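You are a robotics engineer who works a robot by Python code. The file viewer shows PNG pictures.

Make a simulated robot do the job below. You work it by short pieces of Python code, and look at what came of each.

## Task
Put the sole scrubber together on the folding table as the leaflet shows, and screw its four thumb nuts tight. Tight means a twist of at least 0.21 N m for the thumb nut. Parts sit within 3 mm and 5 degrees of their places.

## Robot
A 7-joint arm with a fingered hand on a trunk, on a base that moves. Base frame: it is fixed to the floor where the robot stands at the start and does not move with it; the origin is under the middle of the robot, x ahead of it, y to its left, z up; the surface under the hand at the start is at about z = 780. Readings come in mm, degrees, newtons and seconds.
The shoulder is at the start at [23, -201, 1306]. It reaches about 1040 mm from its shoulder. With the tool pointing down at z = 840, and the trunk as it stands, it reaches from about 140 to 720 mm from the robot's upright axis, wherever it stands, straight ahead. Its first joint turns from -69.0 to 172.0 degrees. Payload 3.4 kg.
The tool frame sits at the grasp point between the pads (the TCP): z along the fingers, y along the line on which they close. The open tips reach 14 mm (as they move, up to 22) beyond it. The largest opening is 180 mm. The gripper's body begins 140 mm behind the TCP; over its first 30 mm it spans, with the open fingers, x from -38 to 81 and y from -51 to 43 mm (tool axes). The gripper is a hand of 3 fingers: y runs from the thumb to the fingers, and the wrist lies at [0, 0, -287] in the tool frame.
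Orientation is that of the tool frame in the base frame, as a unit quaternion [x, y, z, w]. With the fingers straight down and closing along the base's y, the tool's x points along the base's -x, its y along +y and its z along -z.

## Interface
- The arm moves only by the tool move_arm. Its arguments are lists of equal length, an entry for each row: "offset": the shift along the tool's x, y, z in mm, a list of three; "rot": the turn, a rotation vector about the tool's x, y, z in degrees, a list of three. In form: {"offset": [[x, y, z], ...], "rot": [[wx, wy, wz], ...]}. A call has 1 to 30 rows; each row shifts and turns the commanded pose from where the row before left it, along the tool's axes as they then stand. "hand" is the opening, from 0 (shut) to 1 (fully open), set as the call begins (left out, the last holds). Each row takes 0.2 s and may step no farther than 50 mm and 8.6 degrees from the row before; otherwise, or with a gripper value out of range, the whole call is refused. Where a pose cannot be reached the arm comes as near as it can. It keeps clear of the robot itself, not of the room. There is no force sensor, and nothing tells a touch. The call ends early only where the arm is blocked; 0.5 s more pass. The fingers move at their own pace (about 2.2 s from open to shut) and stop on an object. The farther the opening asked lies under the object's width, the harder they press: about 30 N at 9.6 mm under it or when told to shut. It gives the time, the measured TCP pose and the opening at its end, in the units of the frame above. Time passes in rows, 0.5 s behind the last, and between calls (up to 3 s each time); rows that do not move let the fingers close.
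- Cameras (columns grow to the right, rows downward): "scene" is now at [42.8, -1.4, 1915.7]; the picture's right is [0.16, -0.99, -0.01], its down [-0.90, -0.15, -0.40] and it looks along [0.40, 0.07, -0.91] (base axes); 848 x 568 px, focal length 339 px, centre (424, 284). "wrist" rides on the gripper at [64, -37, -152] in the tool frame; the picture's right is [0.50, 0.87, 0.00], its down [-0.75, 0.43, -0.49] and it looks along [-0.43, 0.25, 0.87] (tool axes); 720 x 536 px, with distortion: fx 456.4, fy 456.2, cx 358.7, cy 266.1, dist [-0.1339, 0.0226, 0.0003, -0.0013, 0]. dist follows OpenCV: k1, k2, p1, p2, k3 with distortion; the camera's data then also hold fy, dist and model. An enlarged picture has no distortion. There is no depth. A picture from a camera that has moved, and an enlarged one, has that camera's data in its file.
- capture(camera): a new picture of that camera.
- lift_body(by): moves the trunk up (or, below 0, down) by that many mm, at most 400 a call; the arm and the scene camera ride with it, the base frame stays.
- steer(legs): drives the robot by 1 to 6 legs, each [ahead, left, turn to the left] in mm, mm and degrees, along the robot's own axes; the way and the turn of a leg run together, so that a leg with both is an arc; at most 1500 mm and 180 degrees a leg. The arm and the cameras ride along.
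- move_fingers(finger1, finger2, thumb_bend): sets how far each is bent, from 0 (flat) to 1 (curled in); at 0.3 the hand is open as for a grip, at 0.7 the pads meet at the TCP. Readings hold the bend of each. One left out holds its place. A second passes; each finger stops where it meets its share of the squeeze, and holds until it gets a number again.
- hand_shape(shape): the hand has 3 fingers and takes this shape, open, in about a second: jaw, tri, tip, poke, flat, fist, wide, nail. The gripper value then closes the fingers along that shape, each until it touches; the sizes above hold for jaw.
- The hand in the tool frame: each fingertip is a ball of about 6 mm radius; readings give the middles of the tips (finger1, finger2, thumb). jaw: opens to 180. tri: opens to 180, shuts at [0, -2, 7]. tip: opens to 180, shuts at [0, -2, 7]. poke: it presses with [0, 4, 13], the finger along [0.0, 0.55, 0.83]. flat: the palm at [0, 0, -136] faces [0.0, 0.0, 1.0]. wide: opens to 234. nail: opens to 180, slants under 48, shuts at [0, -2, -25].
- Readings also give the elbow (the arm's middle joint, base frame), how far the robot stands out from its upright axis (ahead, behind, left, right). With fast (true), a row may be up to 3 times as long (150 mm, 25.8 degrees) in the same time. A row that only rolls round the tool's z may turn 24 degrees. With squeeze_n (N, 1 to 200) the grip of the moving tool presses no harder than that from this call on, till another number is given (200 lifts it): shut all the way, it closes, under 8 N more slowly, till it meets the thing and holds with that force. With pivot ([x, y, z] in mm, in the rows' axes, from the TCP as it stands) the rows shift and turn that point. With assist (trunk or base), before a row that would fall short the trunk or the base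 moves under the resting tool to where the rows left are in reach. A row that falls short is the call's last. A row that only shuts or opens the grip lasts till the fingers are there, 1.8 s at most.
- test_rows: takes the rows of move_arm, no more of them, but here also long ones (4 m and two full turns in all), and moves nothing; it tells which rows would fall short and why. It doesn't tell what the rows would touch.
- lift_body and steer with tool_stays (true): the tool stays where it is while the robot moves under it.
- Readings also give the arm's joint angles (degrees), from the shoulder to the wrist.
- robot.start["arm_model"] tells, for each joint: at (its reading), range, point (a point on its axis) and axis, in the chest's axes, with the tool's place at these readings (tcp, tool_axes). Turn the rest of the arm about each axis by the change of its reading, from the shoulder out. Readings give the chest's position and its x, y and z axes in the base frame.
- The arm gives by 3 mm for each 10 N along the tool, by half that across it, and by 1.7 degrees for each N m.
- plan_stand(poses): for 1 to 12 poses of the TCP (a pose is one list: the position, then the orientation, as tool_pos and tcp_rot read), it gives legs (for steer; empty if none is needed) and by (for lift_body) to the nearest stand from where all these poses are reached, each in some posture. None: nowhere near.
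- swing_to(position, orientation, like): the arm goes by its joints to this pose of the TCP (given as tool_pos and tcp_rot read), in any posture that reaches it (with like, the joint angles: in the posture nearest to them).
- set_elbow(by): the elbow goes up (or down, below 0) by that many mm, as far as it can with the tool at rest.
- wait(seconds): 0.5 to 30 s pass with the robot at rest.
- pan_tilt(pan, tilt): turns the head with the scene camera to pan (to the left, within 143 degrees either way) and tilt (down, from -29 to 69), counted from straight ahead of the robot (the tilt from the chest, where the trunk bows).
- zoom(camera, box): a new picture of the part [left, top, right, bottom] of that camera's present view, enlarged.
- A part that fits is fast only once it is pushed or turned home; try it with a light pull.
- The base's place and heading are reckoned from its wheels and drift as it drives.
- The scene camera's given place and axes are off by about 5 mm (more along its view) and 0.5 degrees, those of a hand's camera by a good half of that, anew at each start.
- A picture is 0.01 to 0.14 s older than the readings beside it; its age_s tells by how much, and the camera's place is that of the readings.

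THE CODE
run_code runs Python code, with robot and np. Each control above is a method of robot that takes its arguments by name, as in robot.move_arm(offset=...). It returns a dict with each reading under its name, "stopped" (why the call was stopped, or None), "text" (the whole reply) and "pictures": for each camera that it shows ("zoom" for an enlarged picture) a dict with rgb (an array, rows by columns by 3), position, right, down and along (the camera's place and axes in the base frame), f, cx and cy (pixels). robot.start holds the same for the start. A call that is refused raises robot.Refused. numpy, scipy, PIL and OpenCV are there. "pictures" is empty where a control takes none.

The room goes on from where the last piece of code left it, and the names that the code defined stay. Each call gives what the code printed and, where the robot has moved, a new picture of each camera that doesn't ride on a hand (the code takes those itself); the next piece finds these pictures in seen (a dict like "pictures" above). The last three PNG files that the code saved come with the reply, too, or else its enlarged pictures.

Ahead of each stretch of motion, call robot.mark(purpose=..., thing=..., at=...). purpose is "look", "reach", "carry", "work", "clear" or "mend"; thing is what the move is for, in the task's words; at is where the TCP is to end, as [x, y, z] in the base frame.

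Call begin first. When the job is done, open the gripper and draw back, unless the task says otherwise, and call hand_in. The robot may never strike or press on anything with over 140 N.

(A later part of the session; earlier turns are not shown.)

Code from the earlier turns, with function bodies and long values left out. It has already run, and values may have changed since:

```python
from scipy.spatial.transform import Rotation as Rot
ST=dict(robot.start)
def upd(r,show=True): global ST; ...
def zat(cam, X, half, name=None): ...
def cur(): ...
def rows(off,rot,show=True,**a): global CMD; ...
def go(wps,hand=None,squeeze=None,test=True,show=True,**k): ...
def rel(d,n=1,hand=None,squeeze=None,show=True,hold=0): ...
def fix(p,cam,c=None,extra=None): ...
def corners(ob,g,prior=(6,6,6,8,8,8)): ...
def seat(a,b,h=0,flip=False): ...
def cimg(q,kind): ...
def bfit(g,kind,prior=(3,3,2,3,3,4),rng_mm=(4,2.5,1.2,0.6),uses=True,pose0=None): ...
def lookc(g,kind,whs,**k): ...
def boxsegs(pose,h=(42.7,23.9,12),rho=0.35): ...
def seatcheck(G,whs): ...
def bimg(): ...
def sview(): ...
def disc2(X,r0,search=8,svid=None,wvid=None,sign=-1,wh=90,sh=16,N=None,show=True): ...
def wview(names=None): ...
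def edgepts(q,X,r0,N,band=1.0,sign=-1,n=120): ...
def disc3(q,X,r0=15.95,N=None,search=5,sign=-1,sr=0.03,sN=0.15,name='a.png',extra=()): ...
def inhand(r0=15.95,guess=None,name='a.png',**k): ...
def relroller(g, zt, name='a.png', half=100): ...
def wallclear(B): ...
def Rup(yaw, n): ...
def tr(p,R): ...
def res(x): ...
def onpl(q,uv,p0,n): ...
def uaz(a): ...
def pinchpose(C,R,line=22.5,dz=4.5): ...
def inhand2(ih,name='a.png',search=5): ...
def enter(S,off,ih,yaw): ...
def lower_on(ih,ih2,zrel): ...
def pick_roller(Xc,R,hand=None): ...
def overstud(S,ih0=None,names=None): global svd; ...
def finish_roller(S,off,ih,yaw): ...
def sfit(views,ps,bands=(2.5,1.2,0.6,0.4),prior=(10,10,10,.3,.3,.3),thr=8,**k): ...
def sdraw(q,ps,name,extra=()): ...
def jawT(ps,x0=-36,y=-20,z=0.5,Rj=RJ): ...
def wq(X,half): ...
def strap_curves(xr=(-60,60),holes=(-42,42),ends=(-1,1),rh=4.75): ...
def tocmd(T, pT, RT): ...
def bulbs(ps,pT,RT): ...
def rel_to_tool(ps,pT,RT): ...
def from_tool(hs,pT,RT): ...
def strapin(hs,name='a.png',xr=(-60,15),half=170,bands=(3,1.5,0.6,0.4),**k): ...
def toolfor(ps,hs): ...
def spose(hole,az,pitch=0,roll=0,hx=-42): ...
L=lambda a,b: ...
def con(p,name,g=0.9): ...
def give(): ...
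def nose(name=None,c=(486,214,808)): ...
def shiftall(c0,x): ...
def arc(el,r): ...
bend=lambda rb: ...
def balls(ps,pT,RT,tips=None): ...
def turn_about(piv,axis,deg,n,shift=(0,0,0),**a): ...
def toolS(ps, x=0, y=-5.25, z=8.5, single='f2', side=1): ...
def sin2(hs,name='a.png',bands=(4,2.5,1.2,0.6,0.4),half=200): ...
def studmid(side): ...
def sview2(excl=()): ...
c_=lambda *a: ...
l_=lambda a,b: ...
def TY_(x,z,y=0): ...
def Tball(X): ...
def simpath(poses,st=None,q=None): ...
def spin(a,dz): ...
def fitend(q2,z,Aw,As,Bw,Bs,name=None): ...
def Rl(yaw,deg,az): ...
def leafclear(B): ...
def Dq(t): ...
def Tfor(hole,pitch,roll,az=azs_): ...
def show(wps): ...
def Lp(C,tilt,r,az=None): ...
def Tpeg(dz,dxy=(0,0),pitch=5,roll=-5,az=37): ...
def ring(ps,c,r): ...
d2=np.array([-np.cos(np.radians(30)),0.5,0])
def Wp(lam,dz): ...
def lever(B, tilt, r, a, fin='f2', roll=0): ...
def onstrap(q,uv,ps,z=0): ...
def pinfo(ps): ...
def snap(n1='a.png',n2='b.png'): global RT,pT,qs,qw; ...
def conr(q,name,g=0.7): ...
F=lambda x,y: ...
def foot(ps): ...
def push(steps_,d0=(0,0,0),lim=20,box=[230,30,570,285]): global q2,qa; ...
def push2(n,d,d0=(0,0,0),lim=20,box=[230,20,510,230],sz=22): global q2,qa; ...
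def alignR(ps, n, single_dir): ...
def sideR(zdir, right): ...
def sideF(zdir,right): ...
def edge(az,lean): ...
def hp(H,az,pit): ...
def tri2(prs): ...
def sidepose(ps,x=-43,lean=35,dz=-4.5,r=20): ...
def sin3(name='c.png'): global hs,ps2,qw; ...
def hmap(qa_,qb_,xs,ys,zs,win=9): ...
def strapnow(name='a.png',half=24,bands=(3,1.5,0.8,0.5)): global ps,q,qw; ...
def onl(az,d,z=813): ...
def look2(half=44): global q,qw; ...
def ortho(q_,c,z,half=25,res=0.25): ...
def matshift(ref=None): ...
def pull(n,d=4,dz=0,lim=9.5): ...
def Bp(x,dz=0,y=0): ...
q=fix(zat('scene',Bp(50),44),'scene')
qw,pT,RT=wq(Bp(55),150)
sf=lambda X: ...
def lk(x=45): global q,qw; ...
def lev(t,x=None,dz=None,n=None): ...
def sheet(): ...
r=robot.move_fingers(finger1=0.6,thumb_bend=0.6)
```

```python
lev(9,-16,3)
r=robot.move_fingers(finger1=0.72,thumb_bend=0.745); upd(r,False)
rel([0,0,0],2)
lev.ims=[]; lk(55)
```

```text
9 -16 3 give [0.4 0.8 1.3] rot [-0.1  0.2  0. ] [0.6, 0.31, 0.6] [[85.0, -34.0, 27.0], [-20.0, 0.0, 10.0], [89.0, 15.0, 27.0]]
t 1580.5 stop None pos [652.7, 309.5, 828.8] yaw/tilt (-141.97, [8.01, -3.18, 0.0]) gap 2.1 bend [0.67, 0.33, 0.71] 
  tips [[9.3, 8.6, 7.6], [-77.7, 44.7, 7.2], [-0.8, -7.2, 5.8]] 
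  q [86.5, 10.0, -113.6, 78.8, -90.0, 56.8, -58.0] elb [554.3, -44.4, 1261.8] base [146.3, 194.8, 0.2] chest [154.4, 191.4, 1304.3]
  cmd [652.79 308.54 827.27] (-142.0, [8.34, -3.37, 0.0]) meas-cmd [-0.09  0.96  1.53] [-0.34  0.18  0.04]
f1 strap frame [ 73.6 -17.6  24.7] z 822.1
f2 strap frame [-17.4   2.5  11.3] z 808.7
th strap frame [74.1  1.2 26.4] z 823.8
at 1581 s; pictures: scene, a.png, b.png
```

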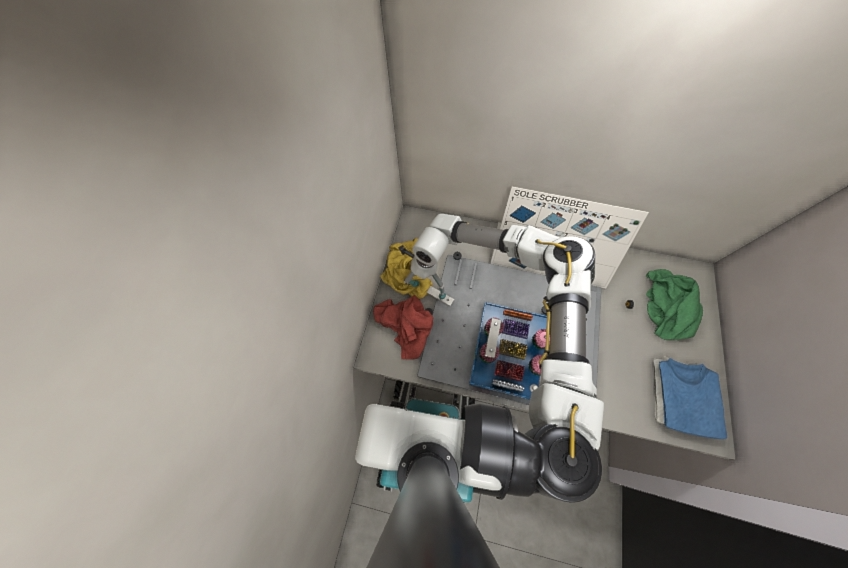

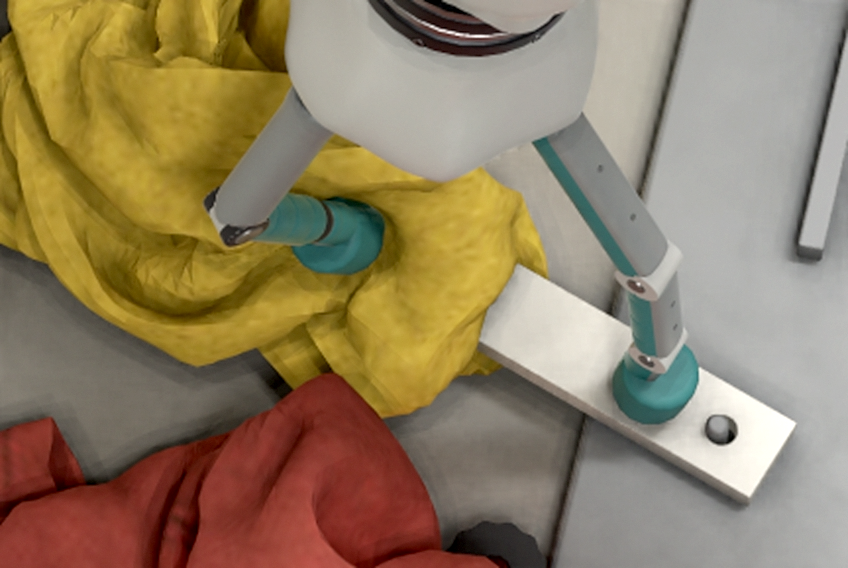

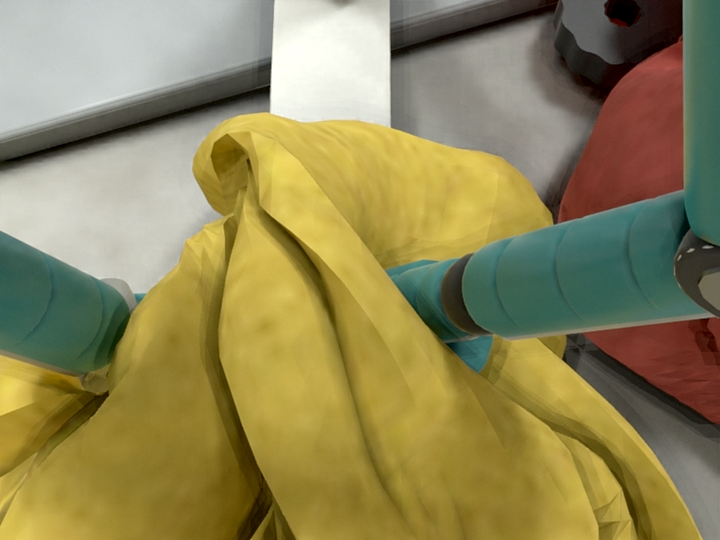

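```python
lev(17,-10,1); lev(24,-4,-2); lev(30,2,-5)
sheet(); lk()
```

```text
17 -10 1 give [-1.3 -0.4  2.3] rot [-1.1  0.2  0.2] [0.67, 0.34, 0.71] [[77.0, -19.0, 36.0], [-9.0, 2.0, 10.0], [76.0, -2.0, 37.0]]
24 -4 -2 give [ 0.1 -2.4  4.8] rot [-1.5  0.4  0. ] [0.67, 0.32, 0.71] [[77.0, -20.0, 46.0], [-9.0, -1.0, 11.0], [77.0, -4.0, 47.0]]
30 2 -5 give [-0.5  2.8  7.5] rot [-1.7  0.5  0.2] [0.67, 0.32, 0.71] [[82.0, -20.0, 55.0], [-0.0, 0.0, 11.0], [83.0, -2.0, 55.0]]
f1 strap frame [ 77.5 -20.4  52.4] z 849.8
f2 strap frame [-5.   0.4  9.2] z 806.6
th strap frame [78.3 -2.1 52.9] z 850.3
at 1586 s; pictures: scene, w.png, a.png, b.png
```

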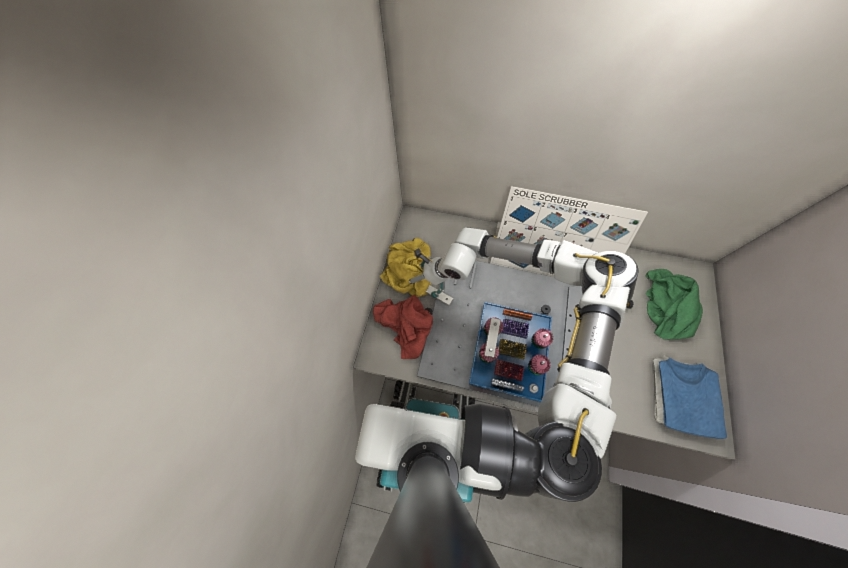

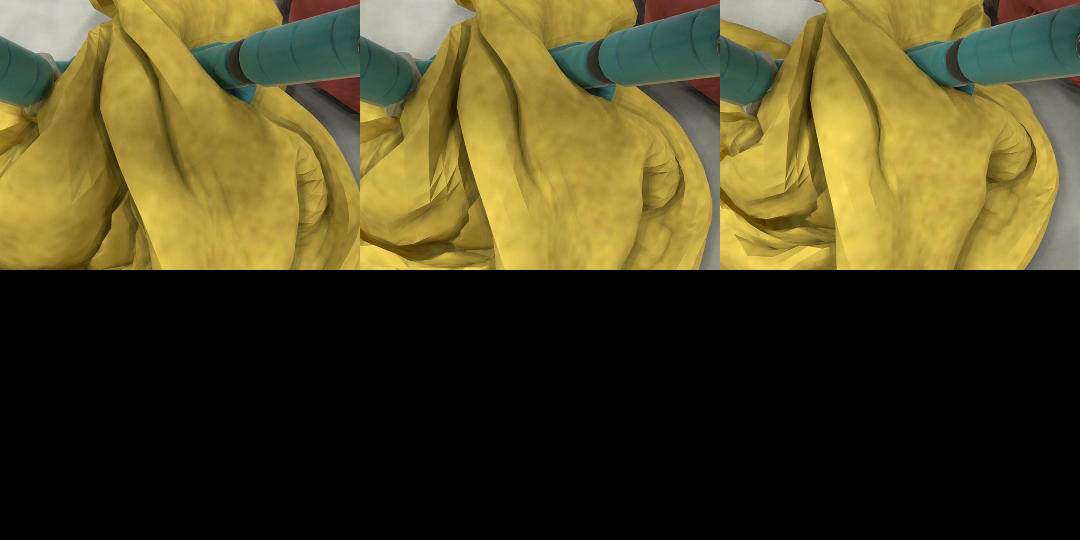

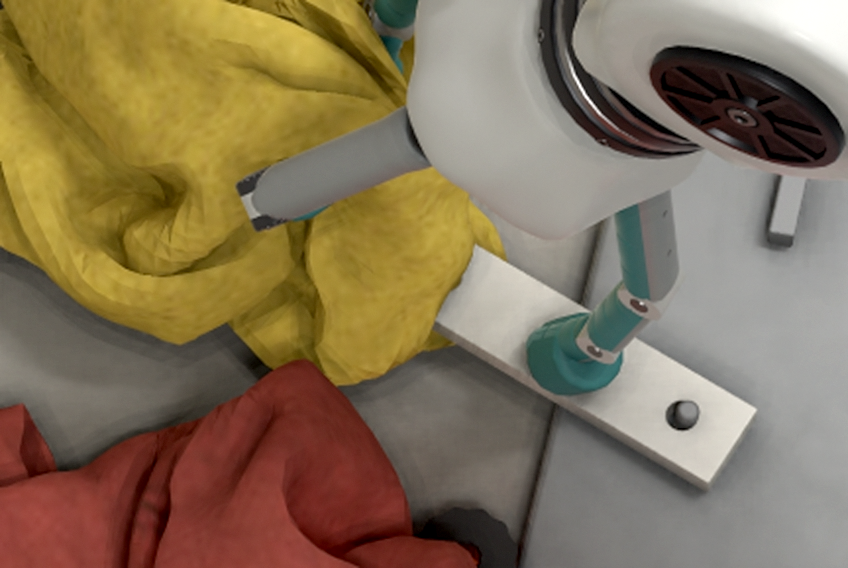

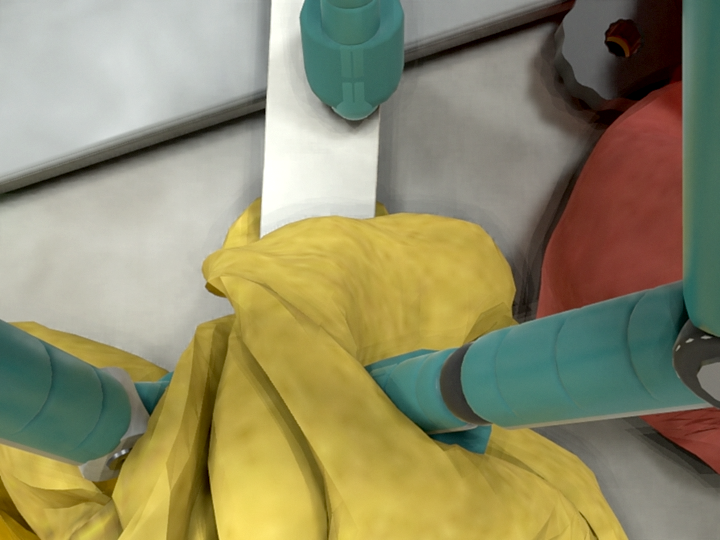

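```python
lev(28,2,7)
ps=spose([612.6,203,797.4],65.5,0,0); AZ=244
lev(30,8,7); lev(35,13,-1); lev(39,17,-5)
sheet(); lk()
```

```text
28 2 7 give [-0.6  2.6  0.9] rot [ 0.1 -0.   0.2] [0.67, 0.33, 0.71] [[84.0, -20.0, 58.0], [3.0, 3.0, 13.0], [85.0, -2.0, 58.0]]
30 8 7 give [0.  1.9 0.3] rot [-0.2 -0.1 -0.1] [0.67, 0.33, 0.71] [[89.0, -16.0, 60.0], [9.0, 2.0, 14.0], [88.0, 3.0, 60.0]]
35 13 -1 give [-0.5  1.7  2.6] rot [-0.5  0.4 -0.1] [0.67, 0.34, 0.71] [[89.0, -15.0, 61.0], [16.0, 2.0, 9.0], [89.0, 3.0, 61.0]]
39 17 -5 give [-2.9  0.3  5.7] rot [-1.2  0.5 -0.1] [0.67, 0.33, 0.71] [[87.0, -13.0, 65.0], [15.0, 3.0, 8.0], [86.0, 4.0, 64.0]]
f1 strap frame [ 86.6 -15.   59.2] z 856.6
f2 strap frame [15.9  1.3  0.9] z 798.3
th strap frame [86.   2.6 58.7] z 856.1
at 1596 s; pictures: scene, w.png, a.png, b.png
```

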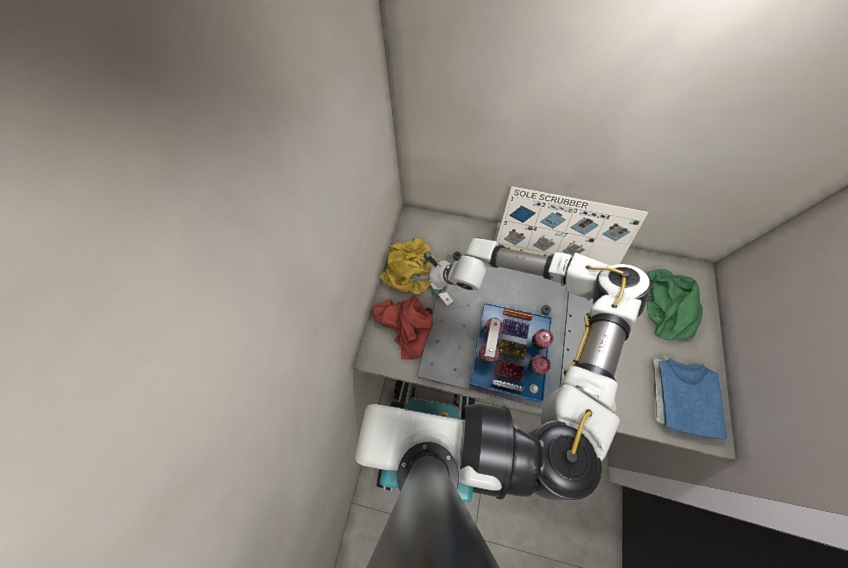

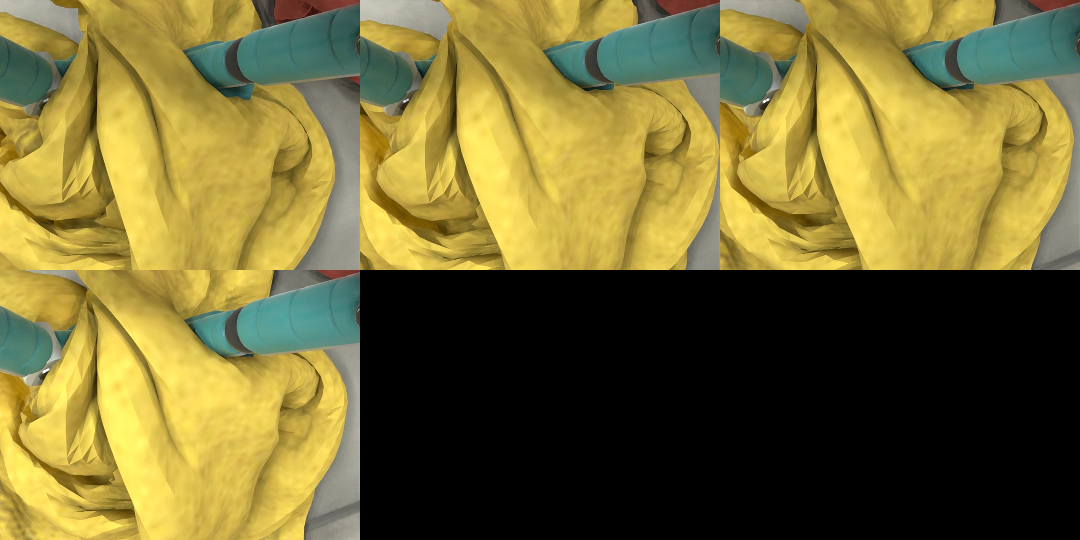

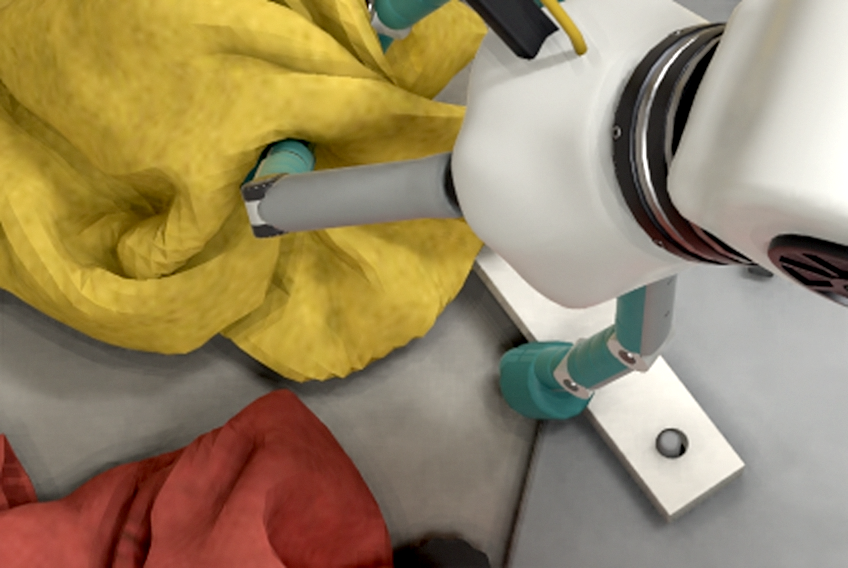

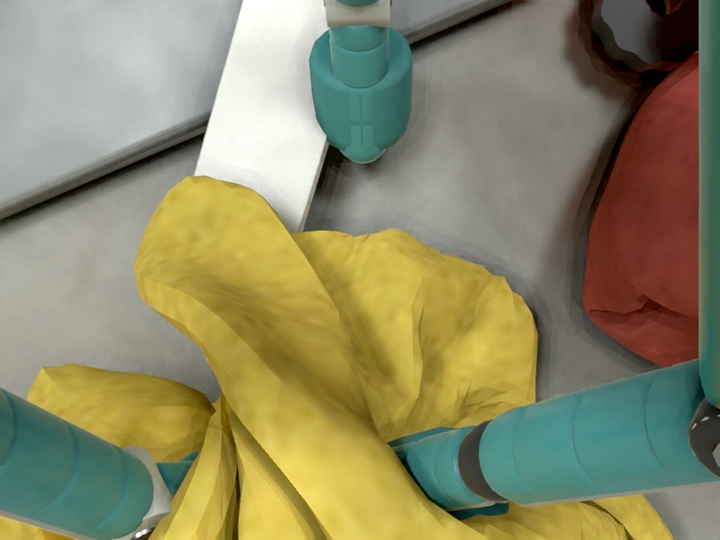

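```python
p0,R0=cur(); print(p0)
go([(p0+[2,4,2],Rl(214,24,244)),(p0+[8,14,-4],Rl(205,12,240))],v=10,w=6,blend=5)
def lk2(c=[665,275,810],half=40):
    global q,qw
    q=fix(zat('scene',c,half),'scene'); con(q,'a.png',0.8)
    qw,pT,RT=wq(c,190); conr(qw,'b.png',0.8)
lk2()
```

```text
[665.52 315.03 859.98]
t 1601.2 stop None pos [674.0, 329.6, 856.0] yaw/tilt (-154.8, [10.38, -5.91, 0.0]) gap 1.9 bend [0.67, 0.33, 0.71] 
  tips [[10.0, 8.6, 7.8], [-77.2, 44.5, 7.0], [-0.1, -4.6, 5.4]] 
  q [87.2, 9.8, -110.3, 78.4, -91.6, 57.1, -44.8] elb [552.6, -39.8, 1269.5] base [146.3, 194.8, 0.2] chest [154.5, 191.6, 1303.7]
  cmd [673.52 329.03 855.98] (-155.0, [10.39, -6.0, 0.0]) meas-cmd [0.48 0.57 0.02] [-0.04  0.05  0.2 ]
at 1602 s; pictures: scene, a.png, b.png
```

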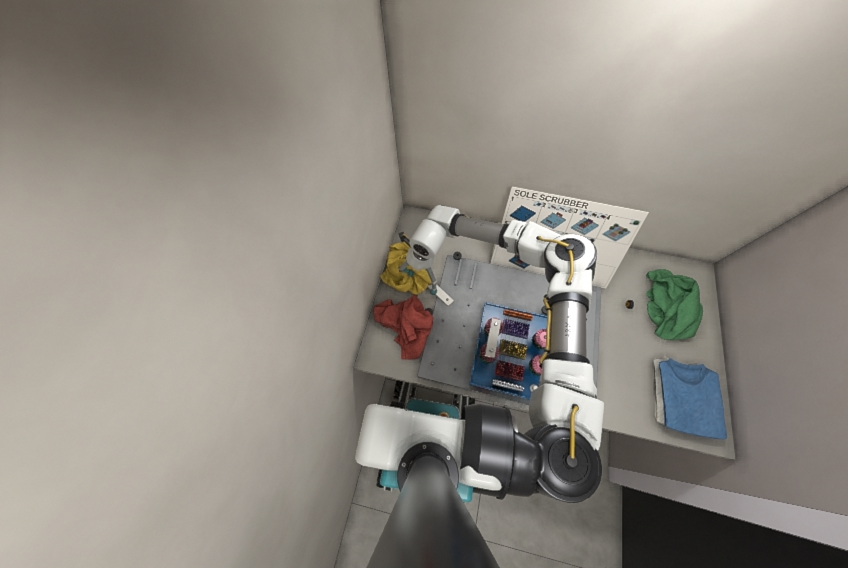

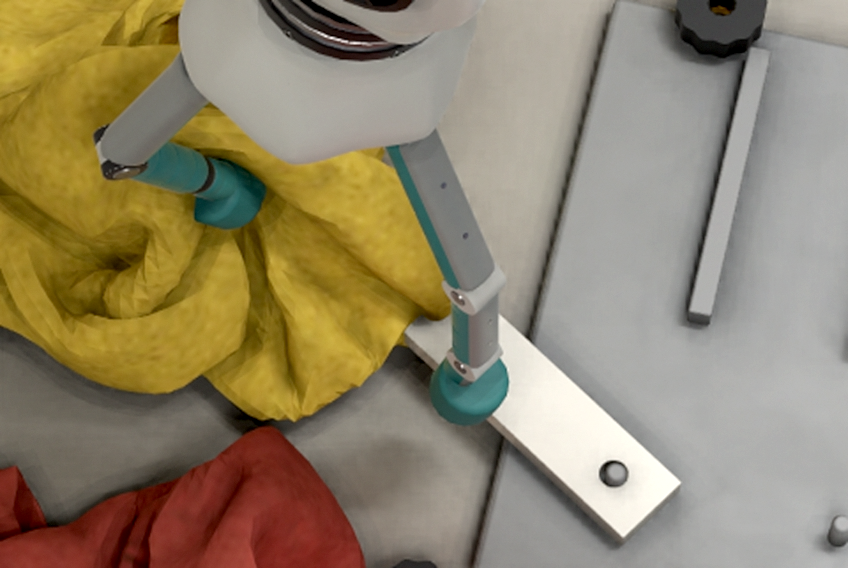

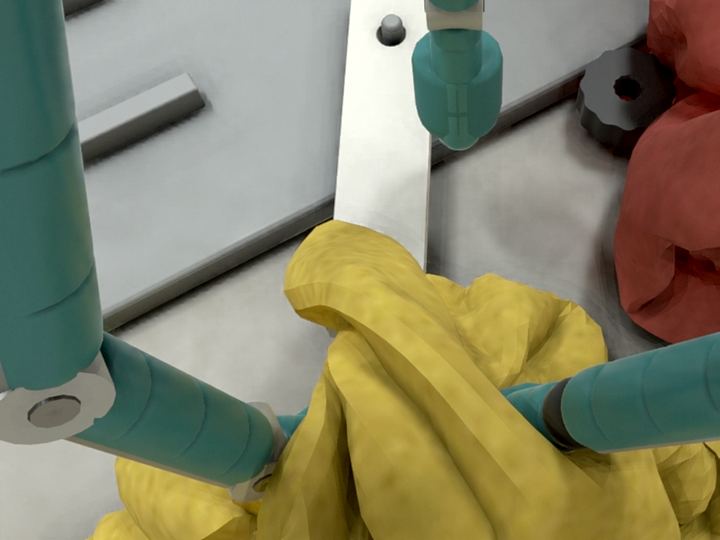

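```python
r=robot.move_fingers(finger2=0.2); upd(r,True); tip2=np.array(ST['fingertips'][1]); print(np.hypot(*tip2[:2]),tip2[2])
RL=float(np.hypot(*tip2[:2])); ZL=float(tip2[2])
def lever2(B,tilt,a):
    R_=Rl(a-30,tilt,a); return (np.array(B,float)-R_.apply(d2*RL+[0,0,ZL]),R_)
AZ=244; ps=spose([612.6,203,797.4],64,0,0)
for x,t in [(0,20),(0,30),(5,40),(10,48)]:
    p_,R_=lever2(Bp(x,5),t,AZ); pin=p_+R_.apply([5,2,6]); print(x,t,p_.round(0),sf(pin),np.linalg.norm(sf(pin)-[42,0,0]).round(0))
simpath([lever2(Bp(0,20),16,AZ),lever2(Bp(0,5),25,AZ),lever2(Bp(5,0),40,AZ),lever2(Bp(10,-10),52,AZ)])
```

```text
t 1603.1 stop None pos [673.9, 329.3, 855.9] yaw/tilt (-154.8, [10.38, -5.91, 0.0]) gap 1.9 bend [0.67, 0.2, 0.71] 
  tips [[10.0, 8.6, 7.8], [-96.1, 56.3, 0.7], [-0.1, -4.6, 5.4]] 
  q [87.2, 9.8, -110.3, 78.5, -91.7, 57.1, -44.7] elb [552.6, -39.8, 1269.5] base [146.3, 194.8, 0.2] chest [154.5, 191.6, 1303.7]
111.377286732978 0.7
0 20 [677. 335. 847.] [110.  -4.  45.] 82.0
0 30 [673. 327. 865.] [102.  -4.  64.] 88.0
5 40 [670. 322. 881.] [96. -4. 81.] 97.0
10 48 [668. 316. 892.] [91. -4. 93.] 105.0
[678. 337. 855.] (-146.0, [14.38, -7.01, 0.0]) [  86.   13. -110.   80.  -93.   53.  -55.] 0.1 {'right': (608, 'elbow'), 'left': (57, 'cam'), 'far': (223, 'wrist'), 'table': (185, 'hand')}
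[675. 331. 856.] (-146.0, [22.47, -10.96, 0.0]) [  85.   19. -110.   87.  -99.   43.  -51.] 0.0 {'right': (564, 'elbow'), 'left': (89, 'cam'), 'far': (241, 'wrist'), 'table': (178, 'hand')}
[670. 322. 876.] (-146.0, [35.95, -17.53, 0.0]) [  82.   30. -108.   97. -111.   29.  -46.] 0.0 {'right': (496, 'elbow'), 'left': (143, 'cam'), 'far': (269, 'wrist'), 'table': (174, 'hand')}
[665. 311. 882.] (-146.0, [46.74, -22.8, 0.0]) [  75.   37. -105.  102. -123.   18.  -42.] 0.0 {'right': (449, 'elbow'), 'left': (187, 'cam'), 'far': (290, 'wrist'), 'table': (155, 'hand')}
at 1603 s; pictures: scene
```

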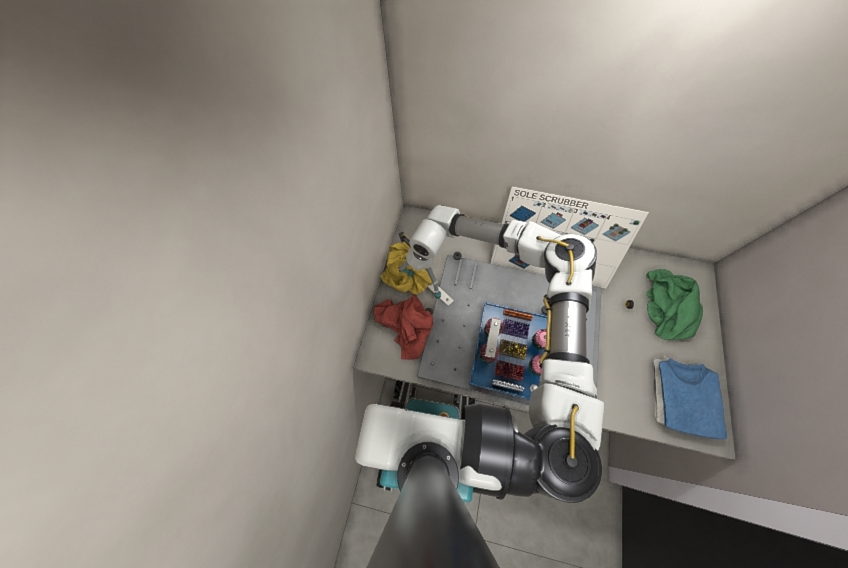

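```python
go([lever2(Bp(6,17),14,AZ)],v=8,w=4)
def lk3():
    global q,qw
    q=fix(zat('scene',Bp(25),30),'scene'); sdraw(q,ps,'a.png')
    qw,pT,RT=wq(Bp(30,5),190); conr(qw,'b.png',0.8); balls(ps,pT,RT)
lk3()
```

```text
t 1604.7 stop None pos [680.4, 344.0, 847.7] yaw/tilt (-146.02, [12.6, -6.24, 0.0]) gap 1.9 bend [0.67, 0.2, 0.71] 
  tips [[8.6, 9.2, 6.3], [-96.1, 56.3, 0.7], [-0.1, -4.6, 5.4]] 
  q [85.5, 8.9, -109.7, 75.9, -91.7, 55.1, -55.0] elb [551.8, -35.1, 1257.1] base [146.3, 194.8, 0.2] chest [154.5, 191.5, 1303.7]
  cmd [680.94 343.12 848.02] (-146.0, [12.58, -6.14, 0.0]) meas-cmd [-0.54  0.88 -0.32] [ 0.02 -0.1  -0.03]
f1 strap frame [117.1  -9.8  46.6] z 844.0
f2 strap frame [ 4.8  1.9 24.7] z 822.1
th strap frame [116.3   6.5  47.3] z 844.7
at 1606 s; pictures: scene, a.png, b.png
```

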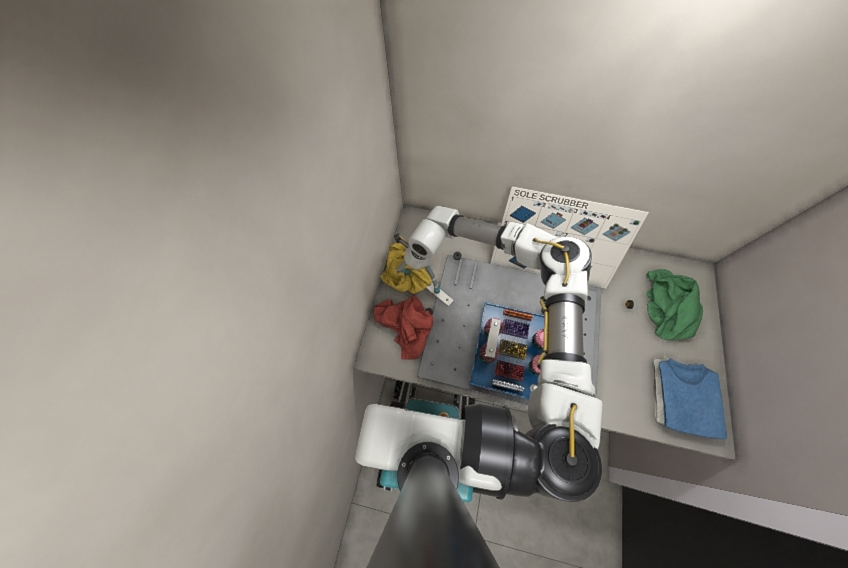

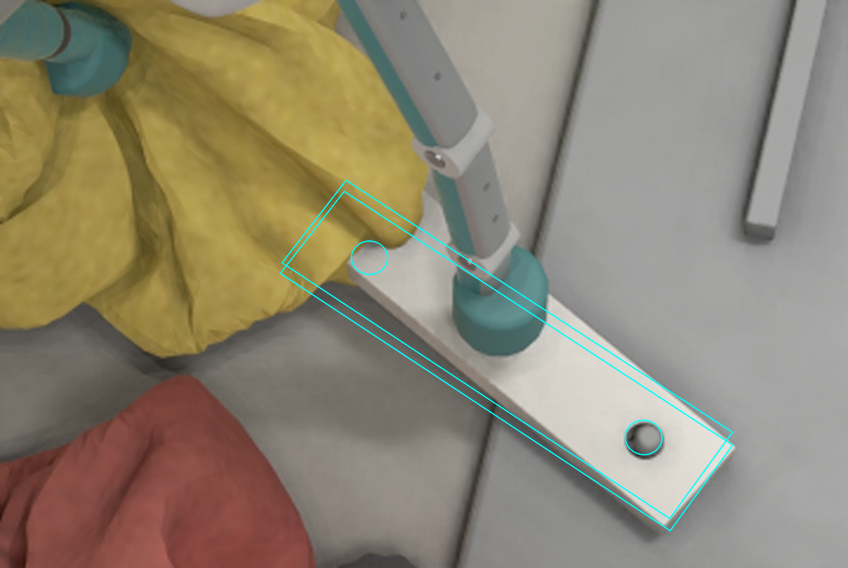

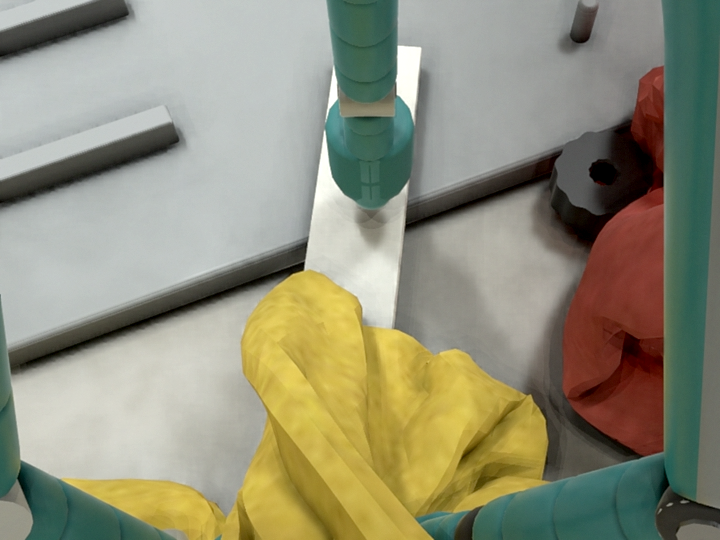

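```python
ps=spose([612.6,203,797.4],59.5,0,0); AZ=245
LV=dict(x=6,dz=17,t=14)
def lev(t,x=None,dz=None,n=None):
    t0,x0,z0=LV['t'],LV['x'],LV['dz']; x=x0 if x is None else x; dz=z0 if dz is None else dz
    n=n or max(2,int(np.ceil(abs(t-t0)/4))); off=[];rot=[];p,R=cur()
    for s in np.linspace(0,1,n+1)[1:]:
        p2,R2=lever2(Bp(x0+(x-x0)*s,z0+(dz-z0)*s),t0+(t-t0)*s,AZ); off.append(R.inv().apply(p2-p)); rot.append(np.degrees((R.inv()*R2).as_rotvec())); p,R=p2,R2
    rows(off,rot,False); LV.update(t=t,x=x,dz=dz)
    pT,RT=np.array(ST['tool_pos']),Rot.from_quat(ST['tcp_rot']); tp=[sf(pT+RT.apply(np.array(t_))).tolist() for t_ in ST['fingertips']]
    print(t,x,dz,'give',give().round(1),'rot',np.degrees((RT*cur()[1].inv()).as_rotvec()).round(1),ST['bend'],tp)
    z=robot.zoom(camera='wrist',box=[240,190,480,370])['pictures']['zoom']; lev.ims.append(z['rgb'][::-1,::-1][::2,::2])
lev.ims=[]
lev(20,4,3,n=3); lev(27,4,-2); lev(33,5,-7)
sheet(); lk3()
```

```text
20 4 3 give [-1.6  0.9  0.2] rot [-0.1  0.2  0.1] [0.67, 0.2, 0.71] [[114.0, 0.0, 43.0], [4.0, 1.0, 10.0], [111.0, 16.0, 44.0]]
27 4 -2 give [-2.2  1.6  5.1] rot [-1.1  0.7  0. ] [0.67, 0.2, 0.71] [[109.0, -1.0, 55.0], [6.0, 2.0, 10.0], [107.0, 17.0, 56.0]]
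33 5 -7 give [-1.2 -1.   8. ] rot [-3.   1.1  0.4] [0.67, 0.19, 0.71] [[103.0, -3.0, 63.0], [0.0, 0.0, 11.0], [100.0, 14.0, 65.0]]
f1 strap frame [102.1  -2.8  60.6] z 858.0
f2 strap frame [-0.4  0.9  7.8] z 805.2
th strap frame [99.6 14.4 62. ] z 859.4
at 1611 s; pictures: scene, w.png, a.png, b.png
```

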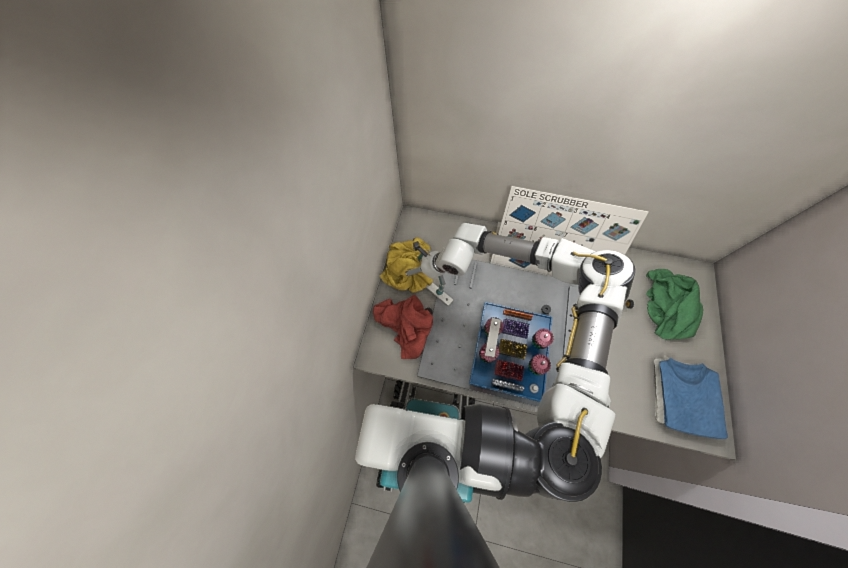

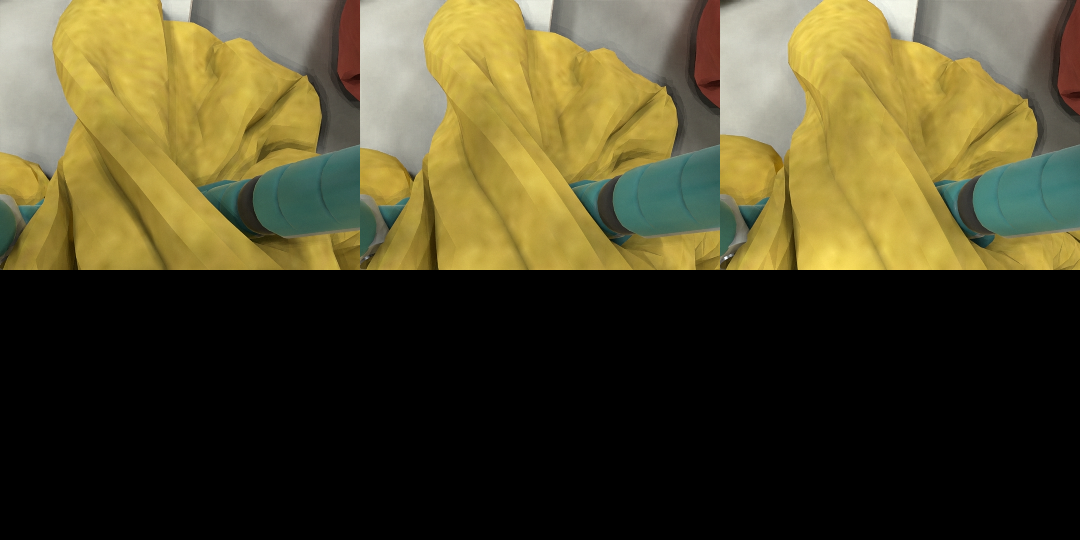

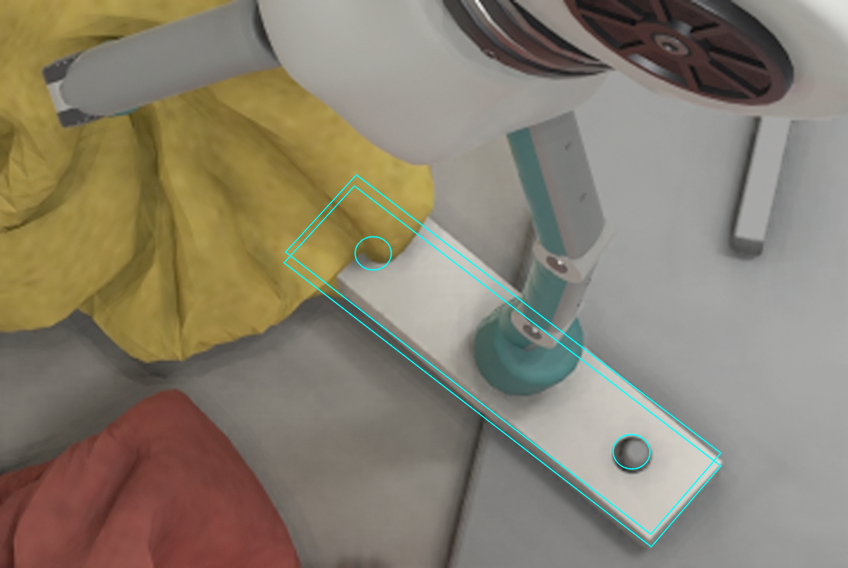

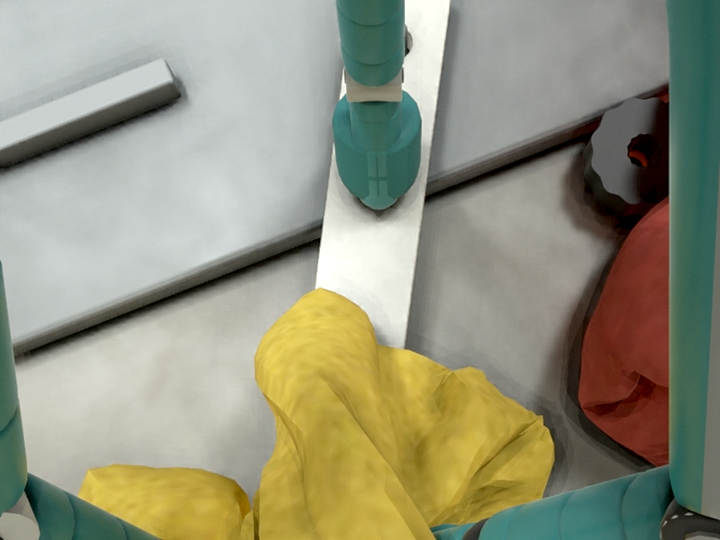

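```python
lev(40,11,-7); lev(45,16,-8); lev(50,20,-10)
sheet(); lk3(); print(ST['joint angles'])
```

```text
40 11 -7 give [-2.7 -4.1  6.9] rot [-3.5  1.4 -0. ] [0.67, 0.19, 0.71] [[98.0, -4.0, 74.0], [1.0, 0.0, 11.0], [94.0, 13.0, 75.0]]
45 16 -8 give [-3.  -3.4  6.6] rot [-3.1  1.3  0.4] [0.67, 0.23, 0.71] [[97.0, -4.0, 80.0], [11.0, 0.0, 11.0], [94.0, 13.0, 81.0]]
50 20 -10 give [-3.2 -5.8  7.6] rot [-3.7  1.4  0.2] [0.67, 0.22, 0.71] [[92.0, -6.0, 85.0], [10.0, 0.0, 11.0], [89.0, 11.0, 86.0]]
f1 strap frame [97.8 -5.2 83.9] z 881.3
f2 strap frame [20.9  2.6  4.9] z 802.3
th strap frame [95.3 11.7 84.4] z 881.8
[80.2, 32.3, -106.9, 99.0, -113.5, 24.2, -46.9]
at 1618 s; pictures: scene, w.png, a.png, b.png
```

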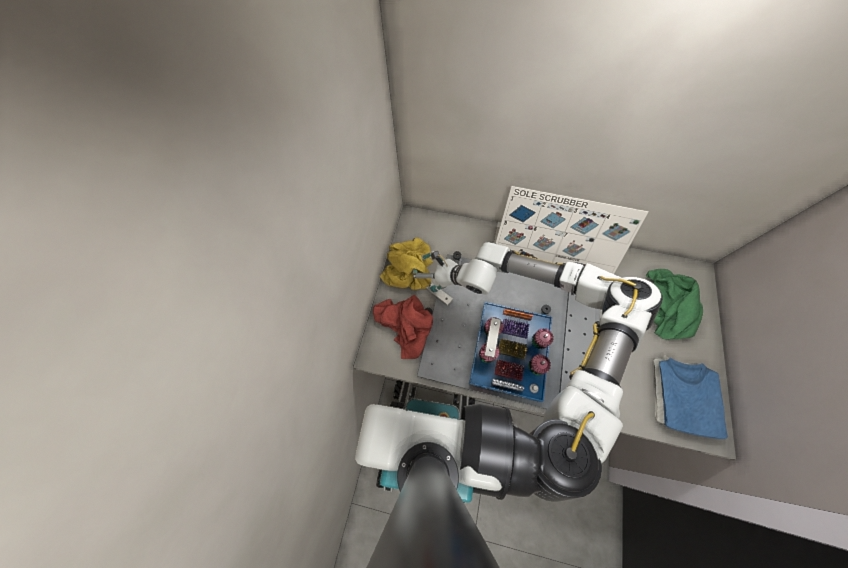

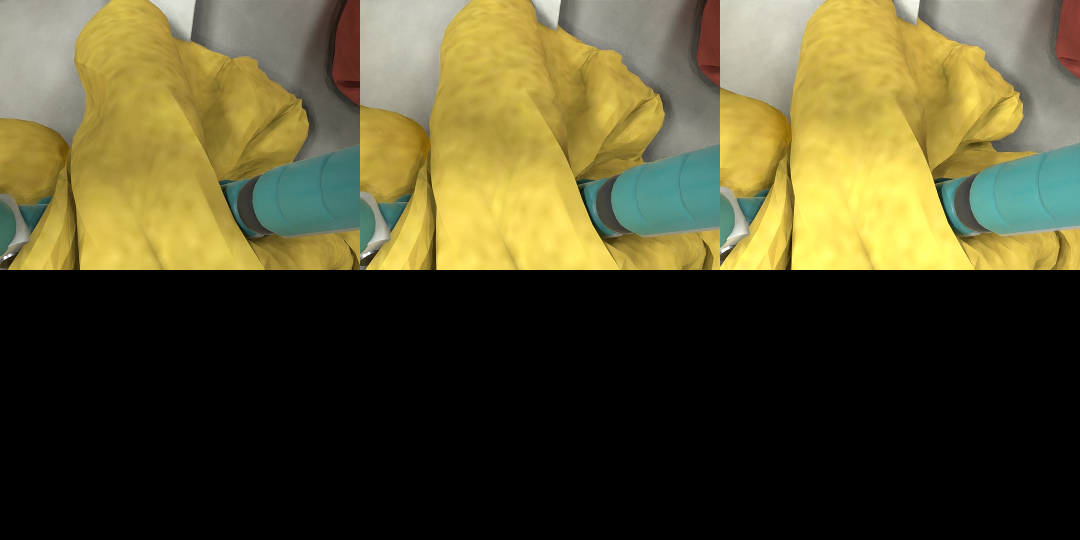

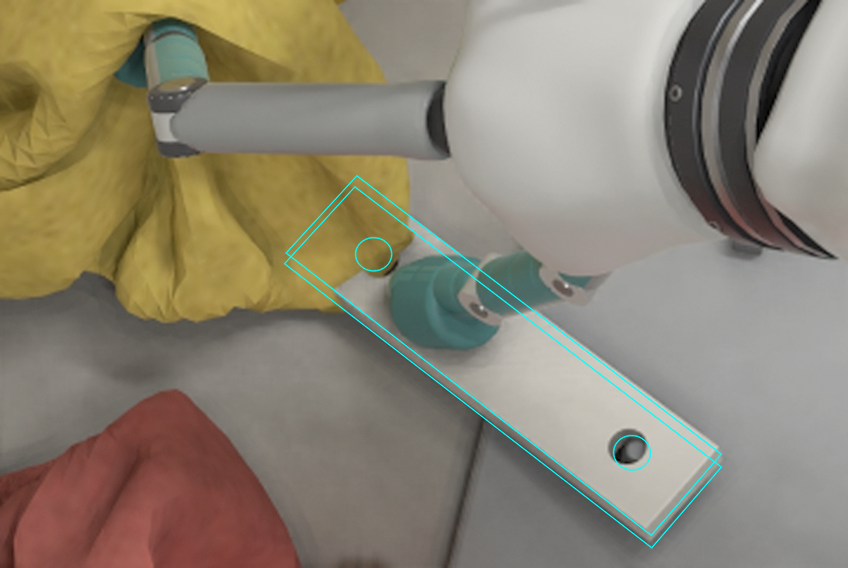

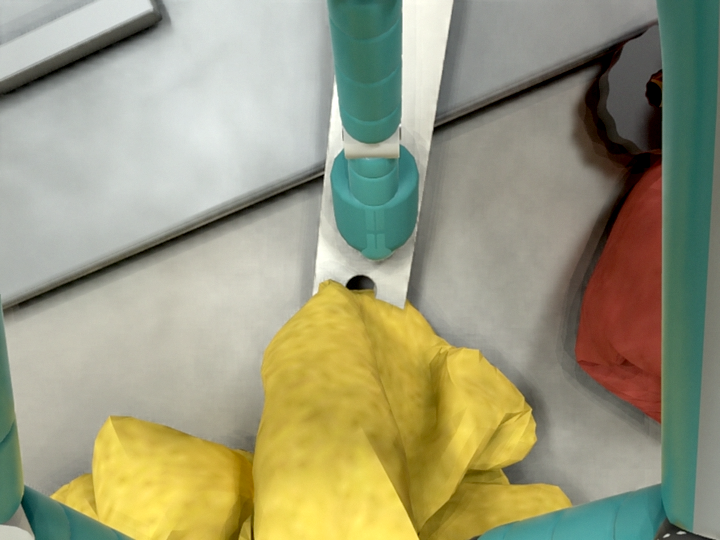

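```python
def rz(b): return float(np.interp(b,[0,0.1,0.2],[141,127.3,111.4])),float(np.interp(b,[0,0.1,0.2],[-17,-7,0.7]))
RL,ZL=rz(0.13); lev(51,16,-10,n=2)
r=robot.move_fingers(finger2=0.13); upd(r,False); print(ST['fingertips'],ST['bend'],give())
lev(53,17,-11)
sheet(); lk3()
```

```text
51 16 -10 give [-0.7 -1.9  3.8] rot [-1.1  0.5  0. ] [0.67, 0.21, 0.72] [[102.0, -5.0, 89.0], [25.0, 0.0, 7.0], [100.0, 11.0, 89.0]]
[[8.7, 12.0, 7.2], [-95.9, 57.3, -0.4], [-0.7, -3.7, 6.2]] [0.67, 0.19, 0.72] [0.33 2.44 4.13]
53 17 -11 give [0.2 1.7 3.1] rot [-0.8  0.3  0.1] [0.67, 0.21, 0.72] [[103.0, -5.0, 90.0], [30.0, 2.0, 5.0], [101.0, 12.0, 90.0]]
f1 strap frame [104.3  -2.7  93.1] z 890.5
f2 strap frame [31.2  4.4  7.4] z 804.8
th strap frame [102.1  14.1  93.6] z 891.0
at 1625 s; pictures: scene, w.png, a.png, b.png
```

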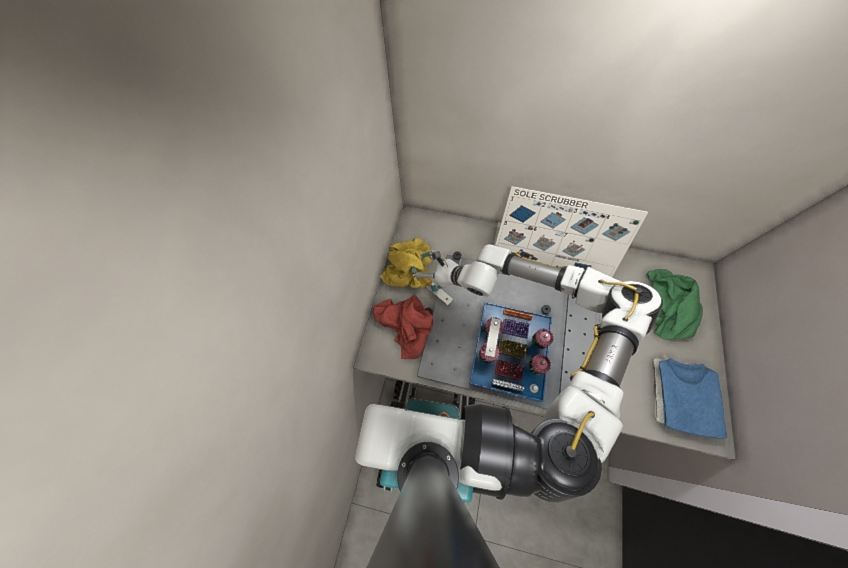

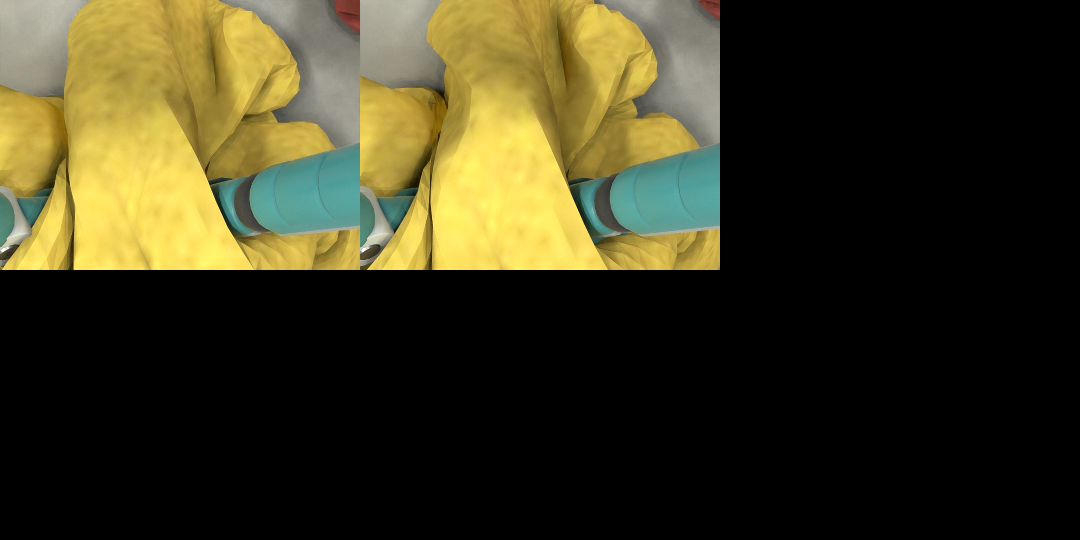

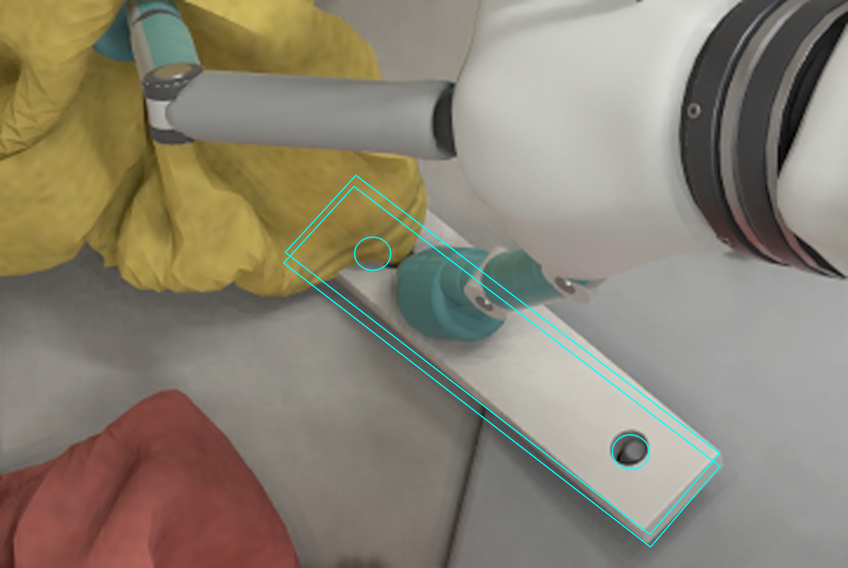

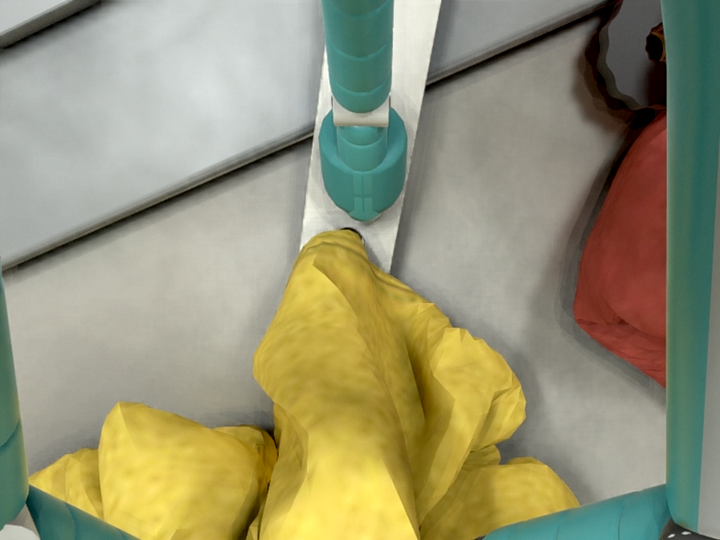

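```python
print(cur()[0])
W=[(onl(61,170,882),Rl(205,32,243)),(onl(60,190,852),Rl(165,22,240))]
simpath(W+[(onl(60,230,822),Rl(155,28,240))])
go(W,v=14,w=7,blend=10)
r=robot.move_fingers(finger2=0.6); upd(r,False)
lk2([675,295,815],42)
```

```text
[675.29 324.06 887.43]
[695. 352. 882.] (-155.0, [28.51, -14.53, 0.0]) [  83.   21. -105.   88. -102.   40.  -43.] 0.0 {'right': (551, 'elbow'), 'left': (93, 'cam'), 'far': (237, 'wrist'), 'table': (194, 'hand')}
[708. 368. 852.] (165.0, [19.05, -11.0, 0.0]) [  80.   12. -102.   75. -100.   51.   -7.] 0.0 {'right': (613, 'elbow'), 'left': (88, 'cam'), 'far': (204, 'cam'), 'table': (177, 'hand')}
[728. 402. 822.] (155.0, [24.25, -14.0, 0.0]) [  75.    9. -101.   69. -102.   44.   -0.] 0.2 {'right': (631, 'elbow'), 'left': (71, 'hand'), 'far': (190, 'cam'), 'table': (140, 'hand')}
t 1627.9 stop None pos [706.2, 368.7, 850.6] yaw/tilt (165.14, [18.78, -11.05, 0.0]) gap 1.8 bend [0.67, 0.13, 0.72] 
  tips [[10.2, 9.4, 8.1], [-105.0, 59.4, -3.5], [-0.7, -3.7, 6.2]] 
  q [80.6, 10.7, -102.6, 75.5, -100.0, 52.1, -6.3] elb [548.3, -45.2, 1228.1] base [146.3, 194.8, 0.2] chest [155.6, 190.3, 1300.0]
  cmd [707.6  367.54 852.  ] (165.0, [19.05, -11.0, 0.0]) meas-cmd [-1.4   1.16 -1.4 ] [-0.29 -0.09  0.1 ]
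at 1631 s; pictures: scene, a.png, b.png
```

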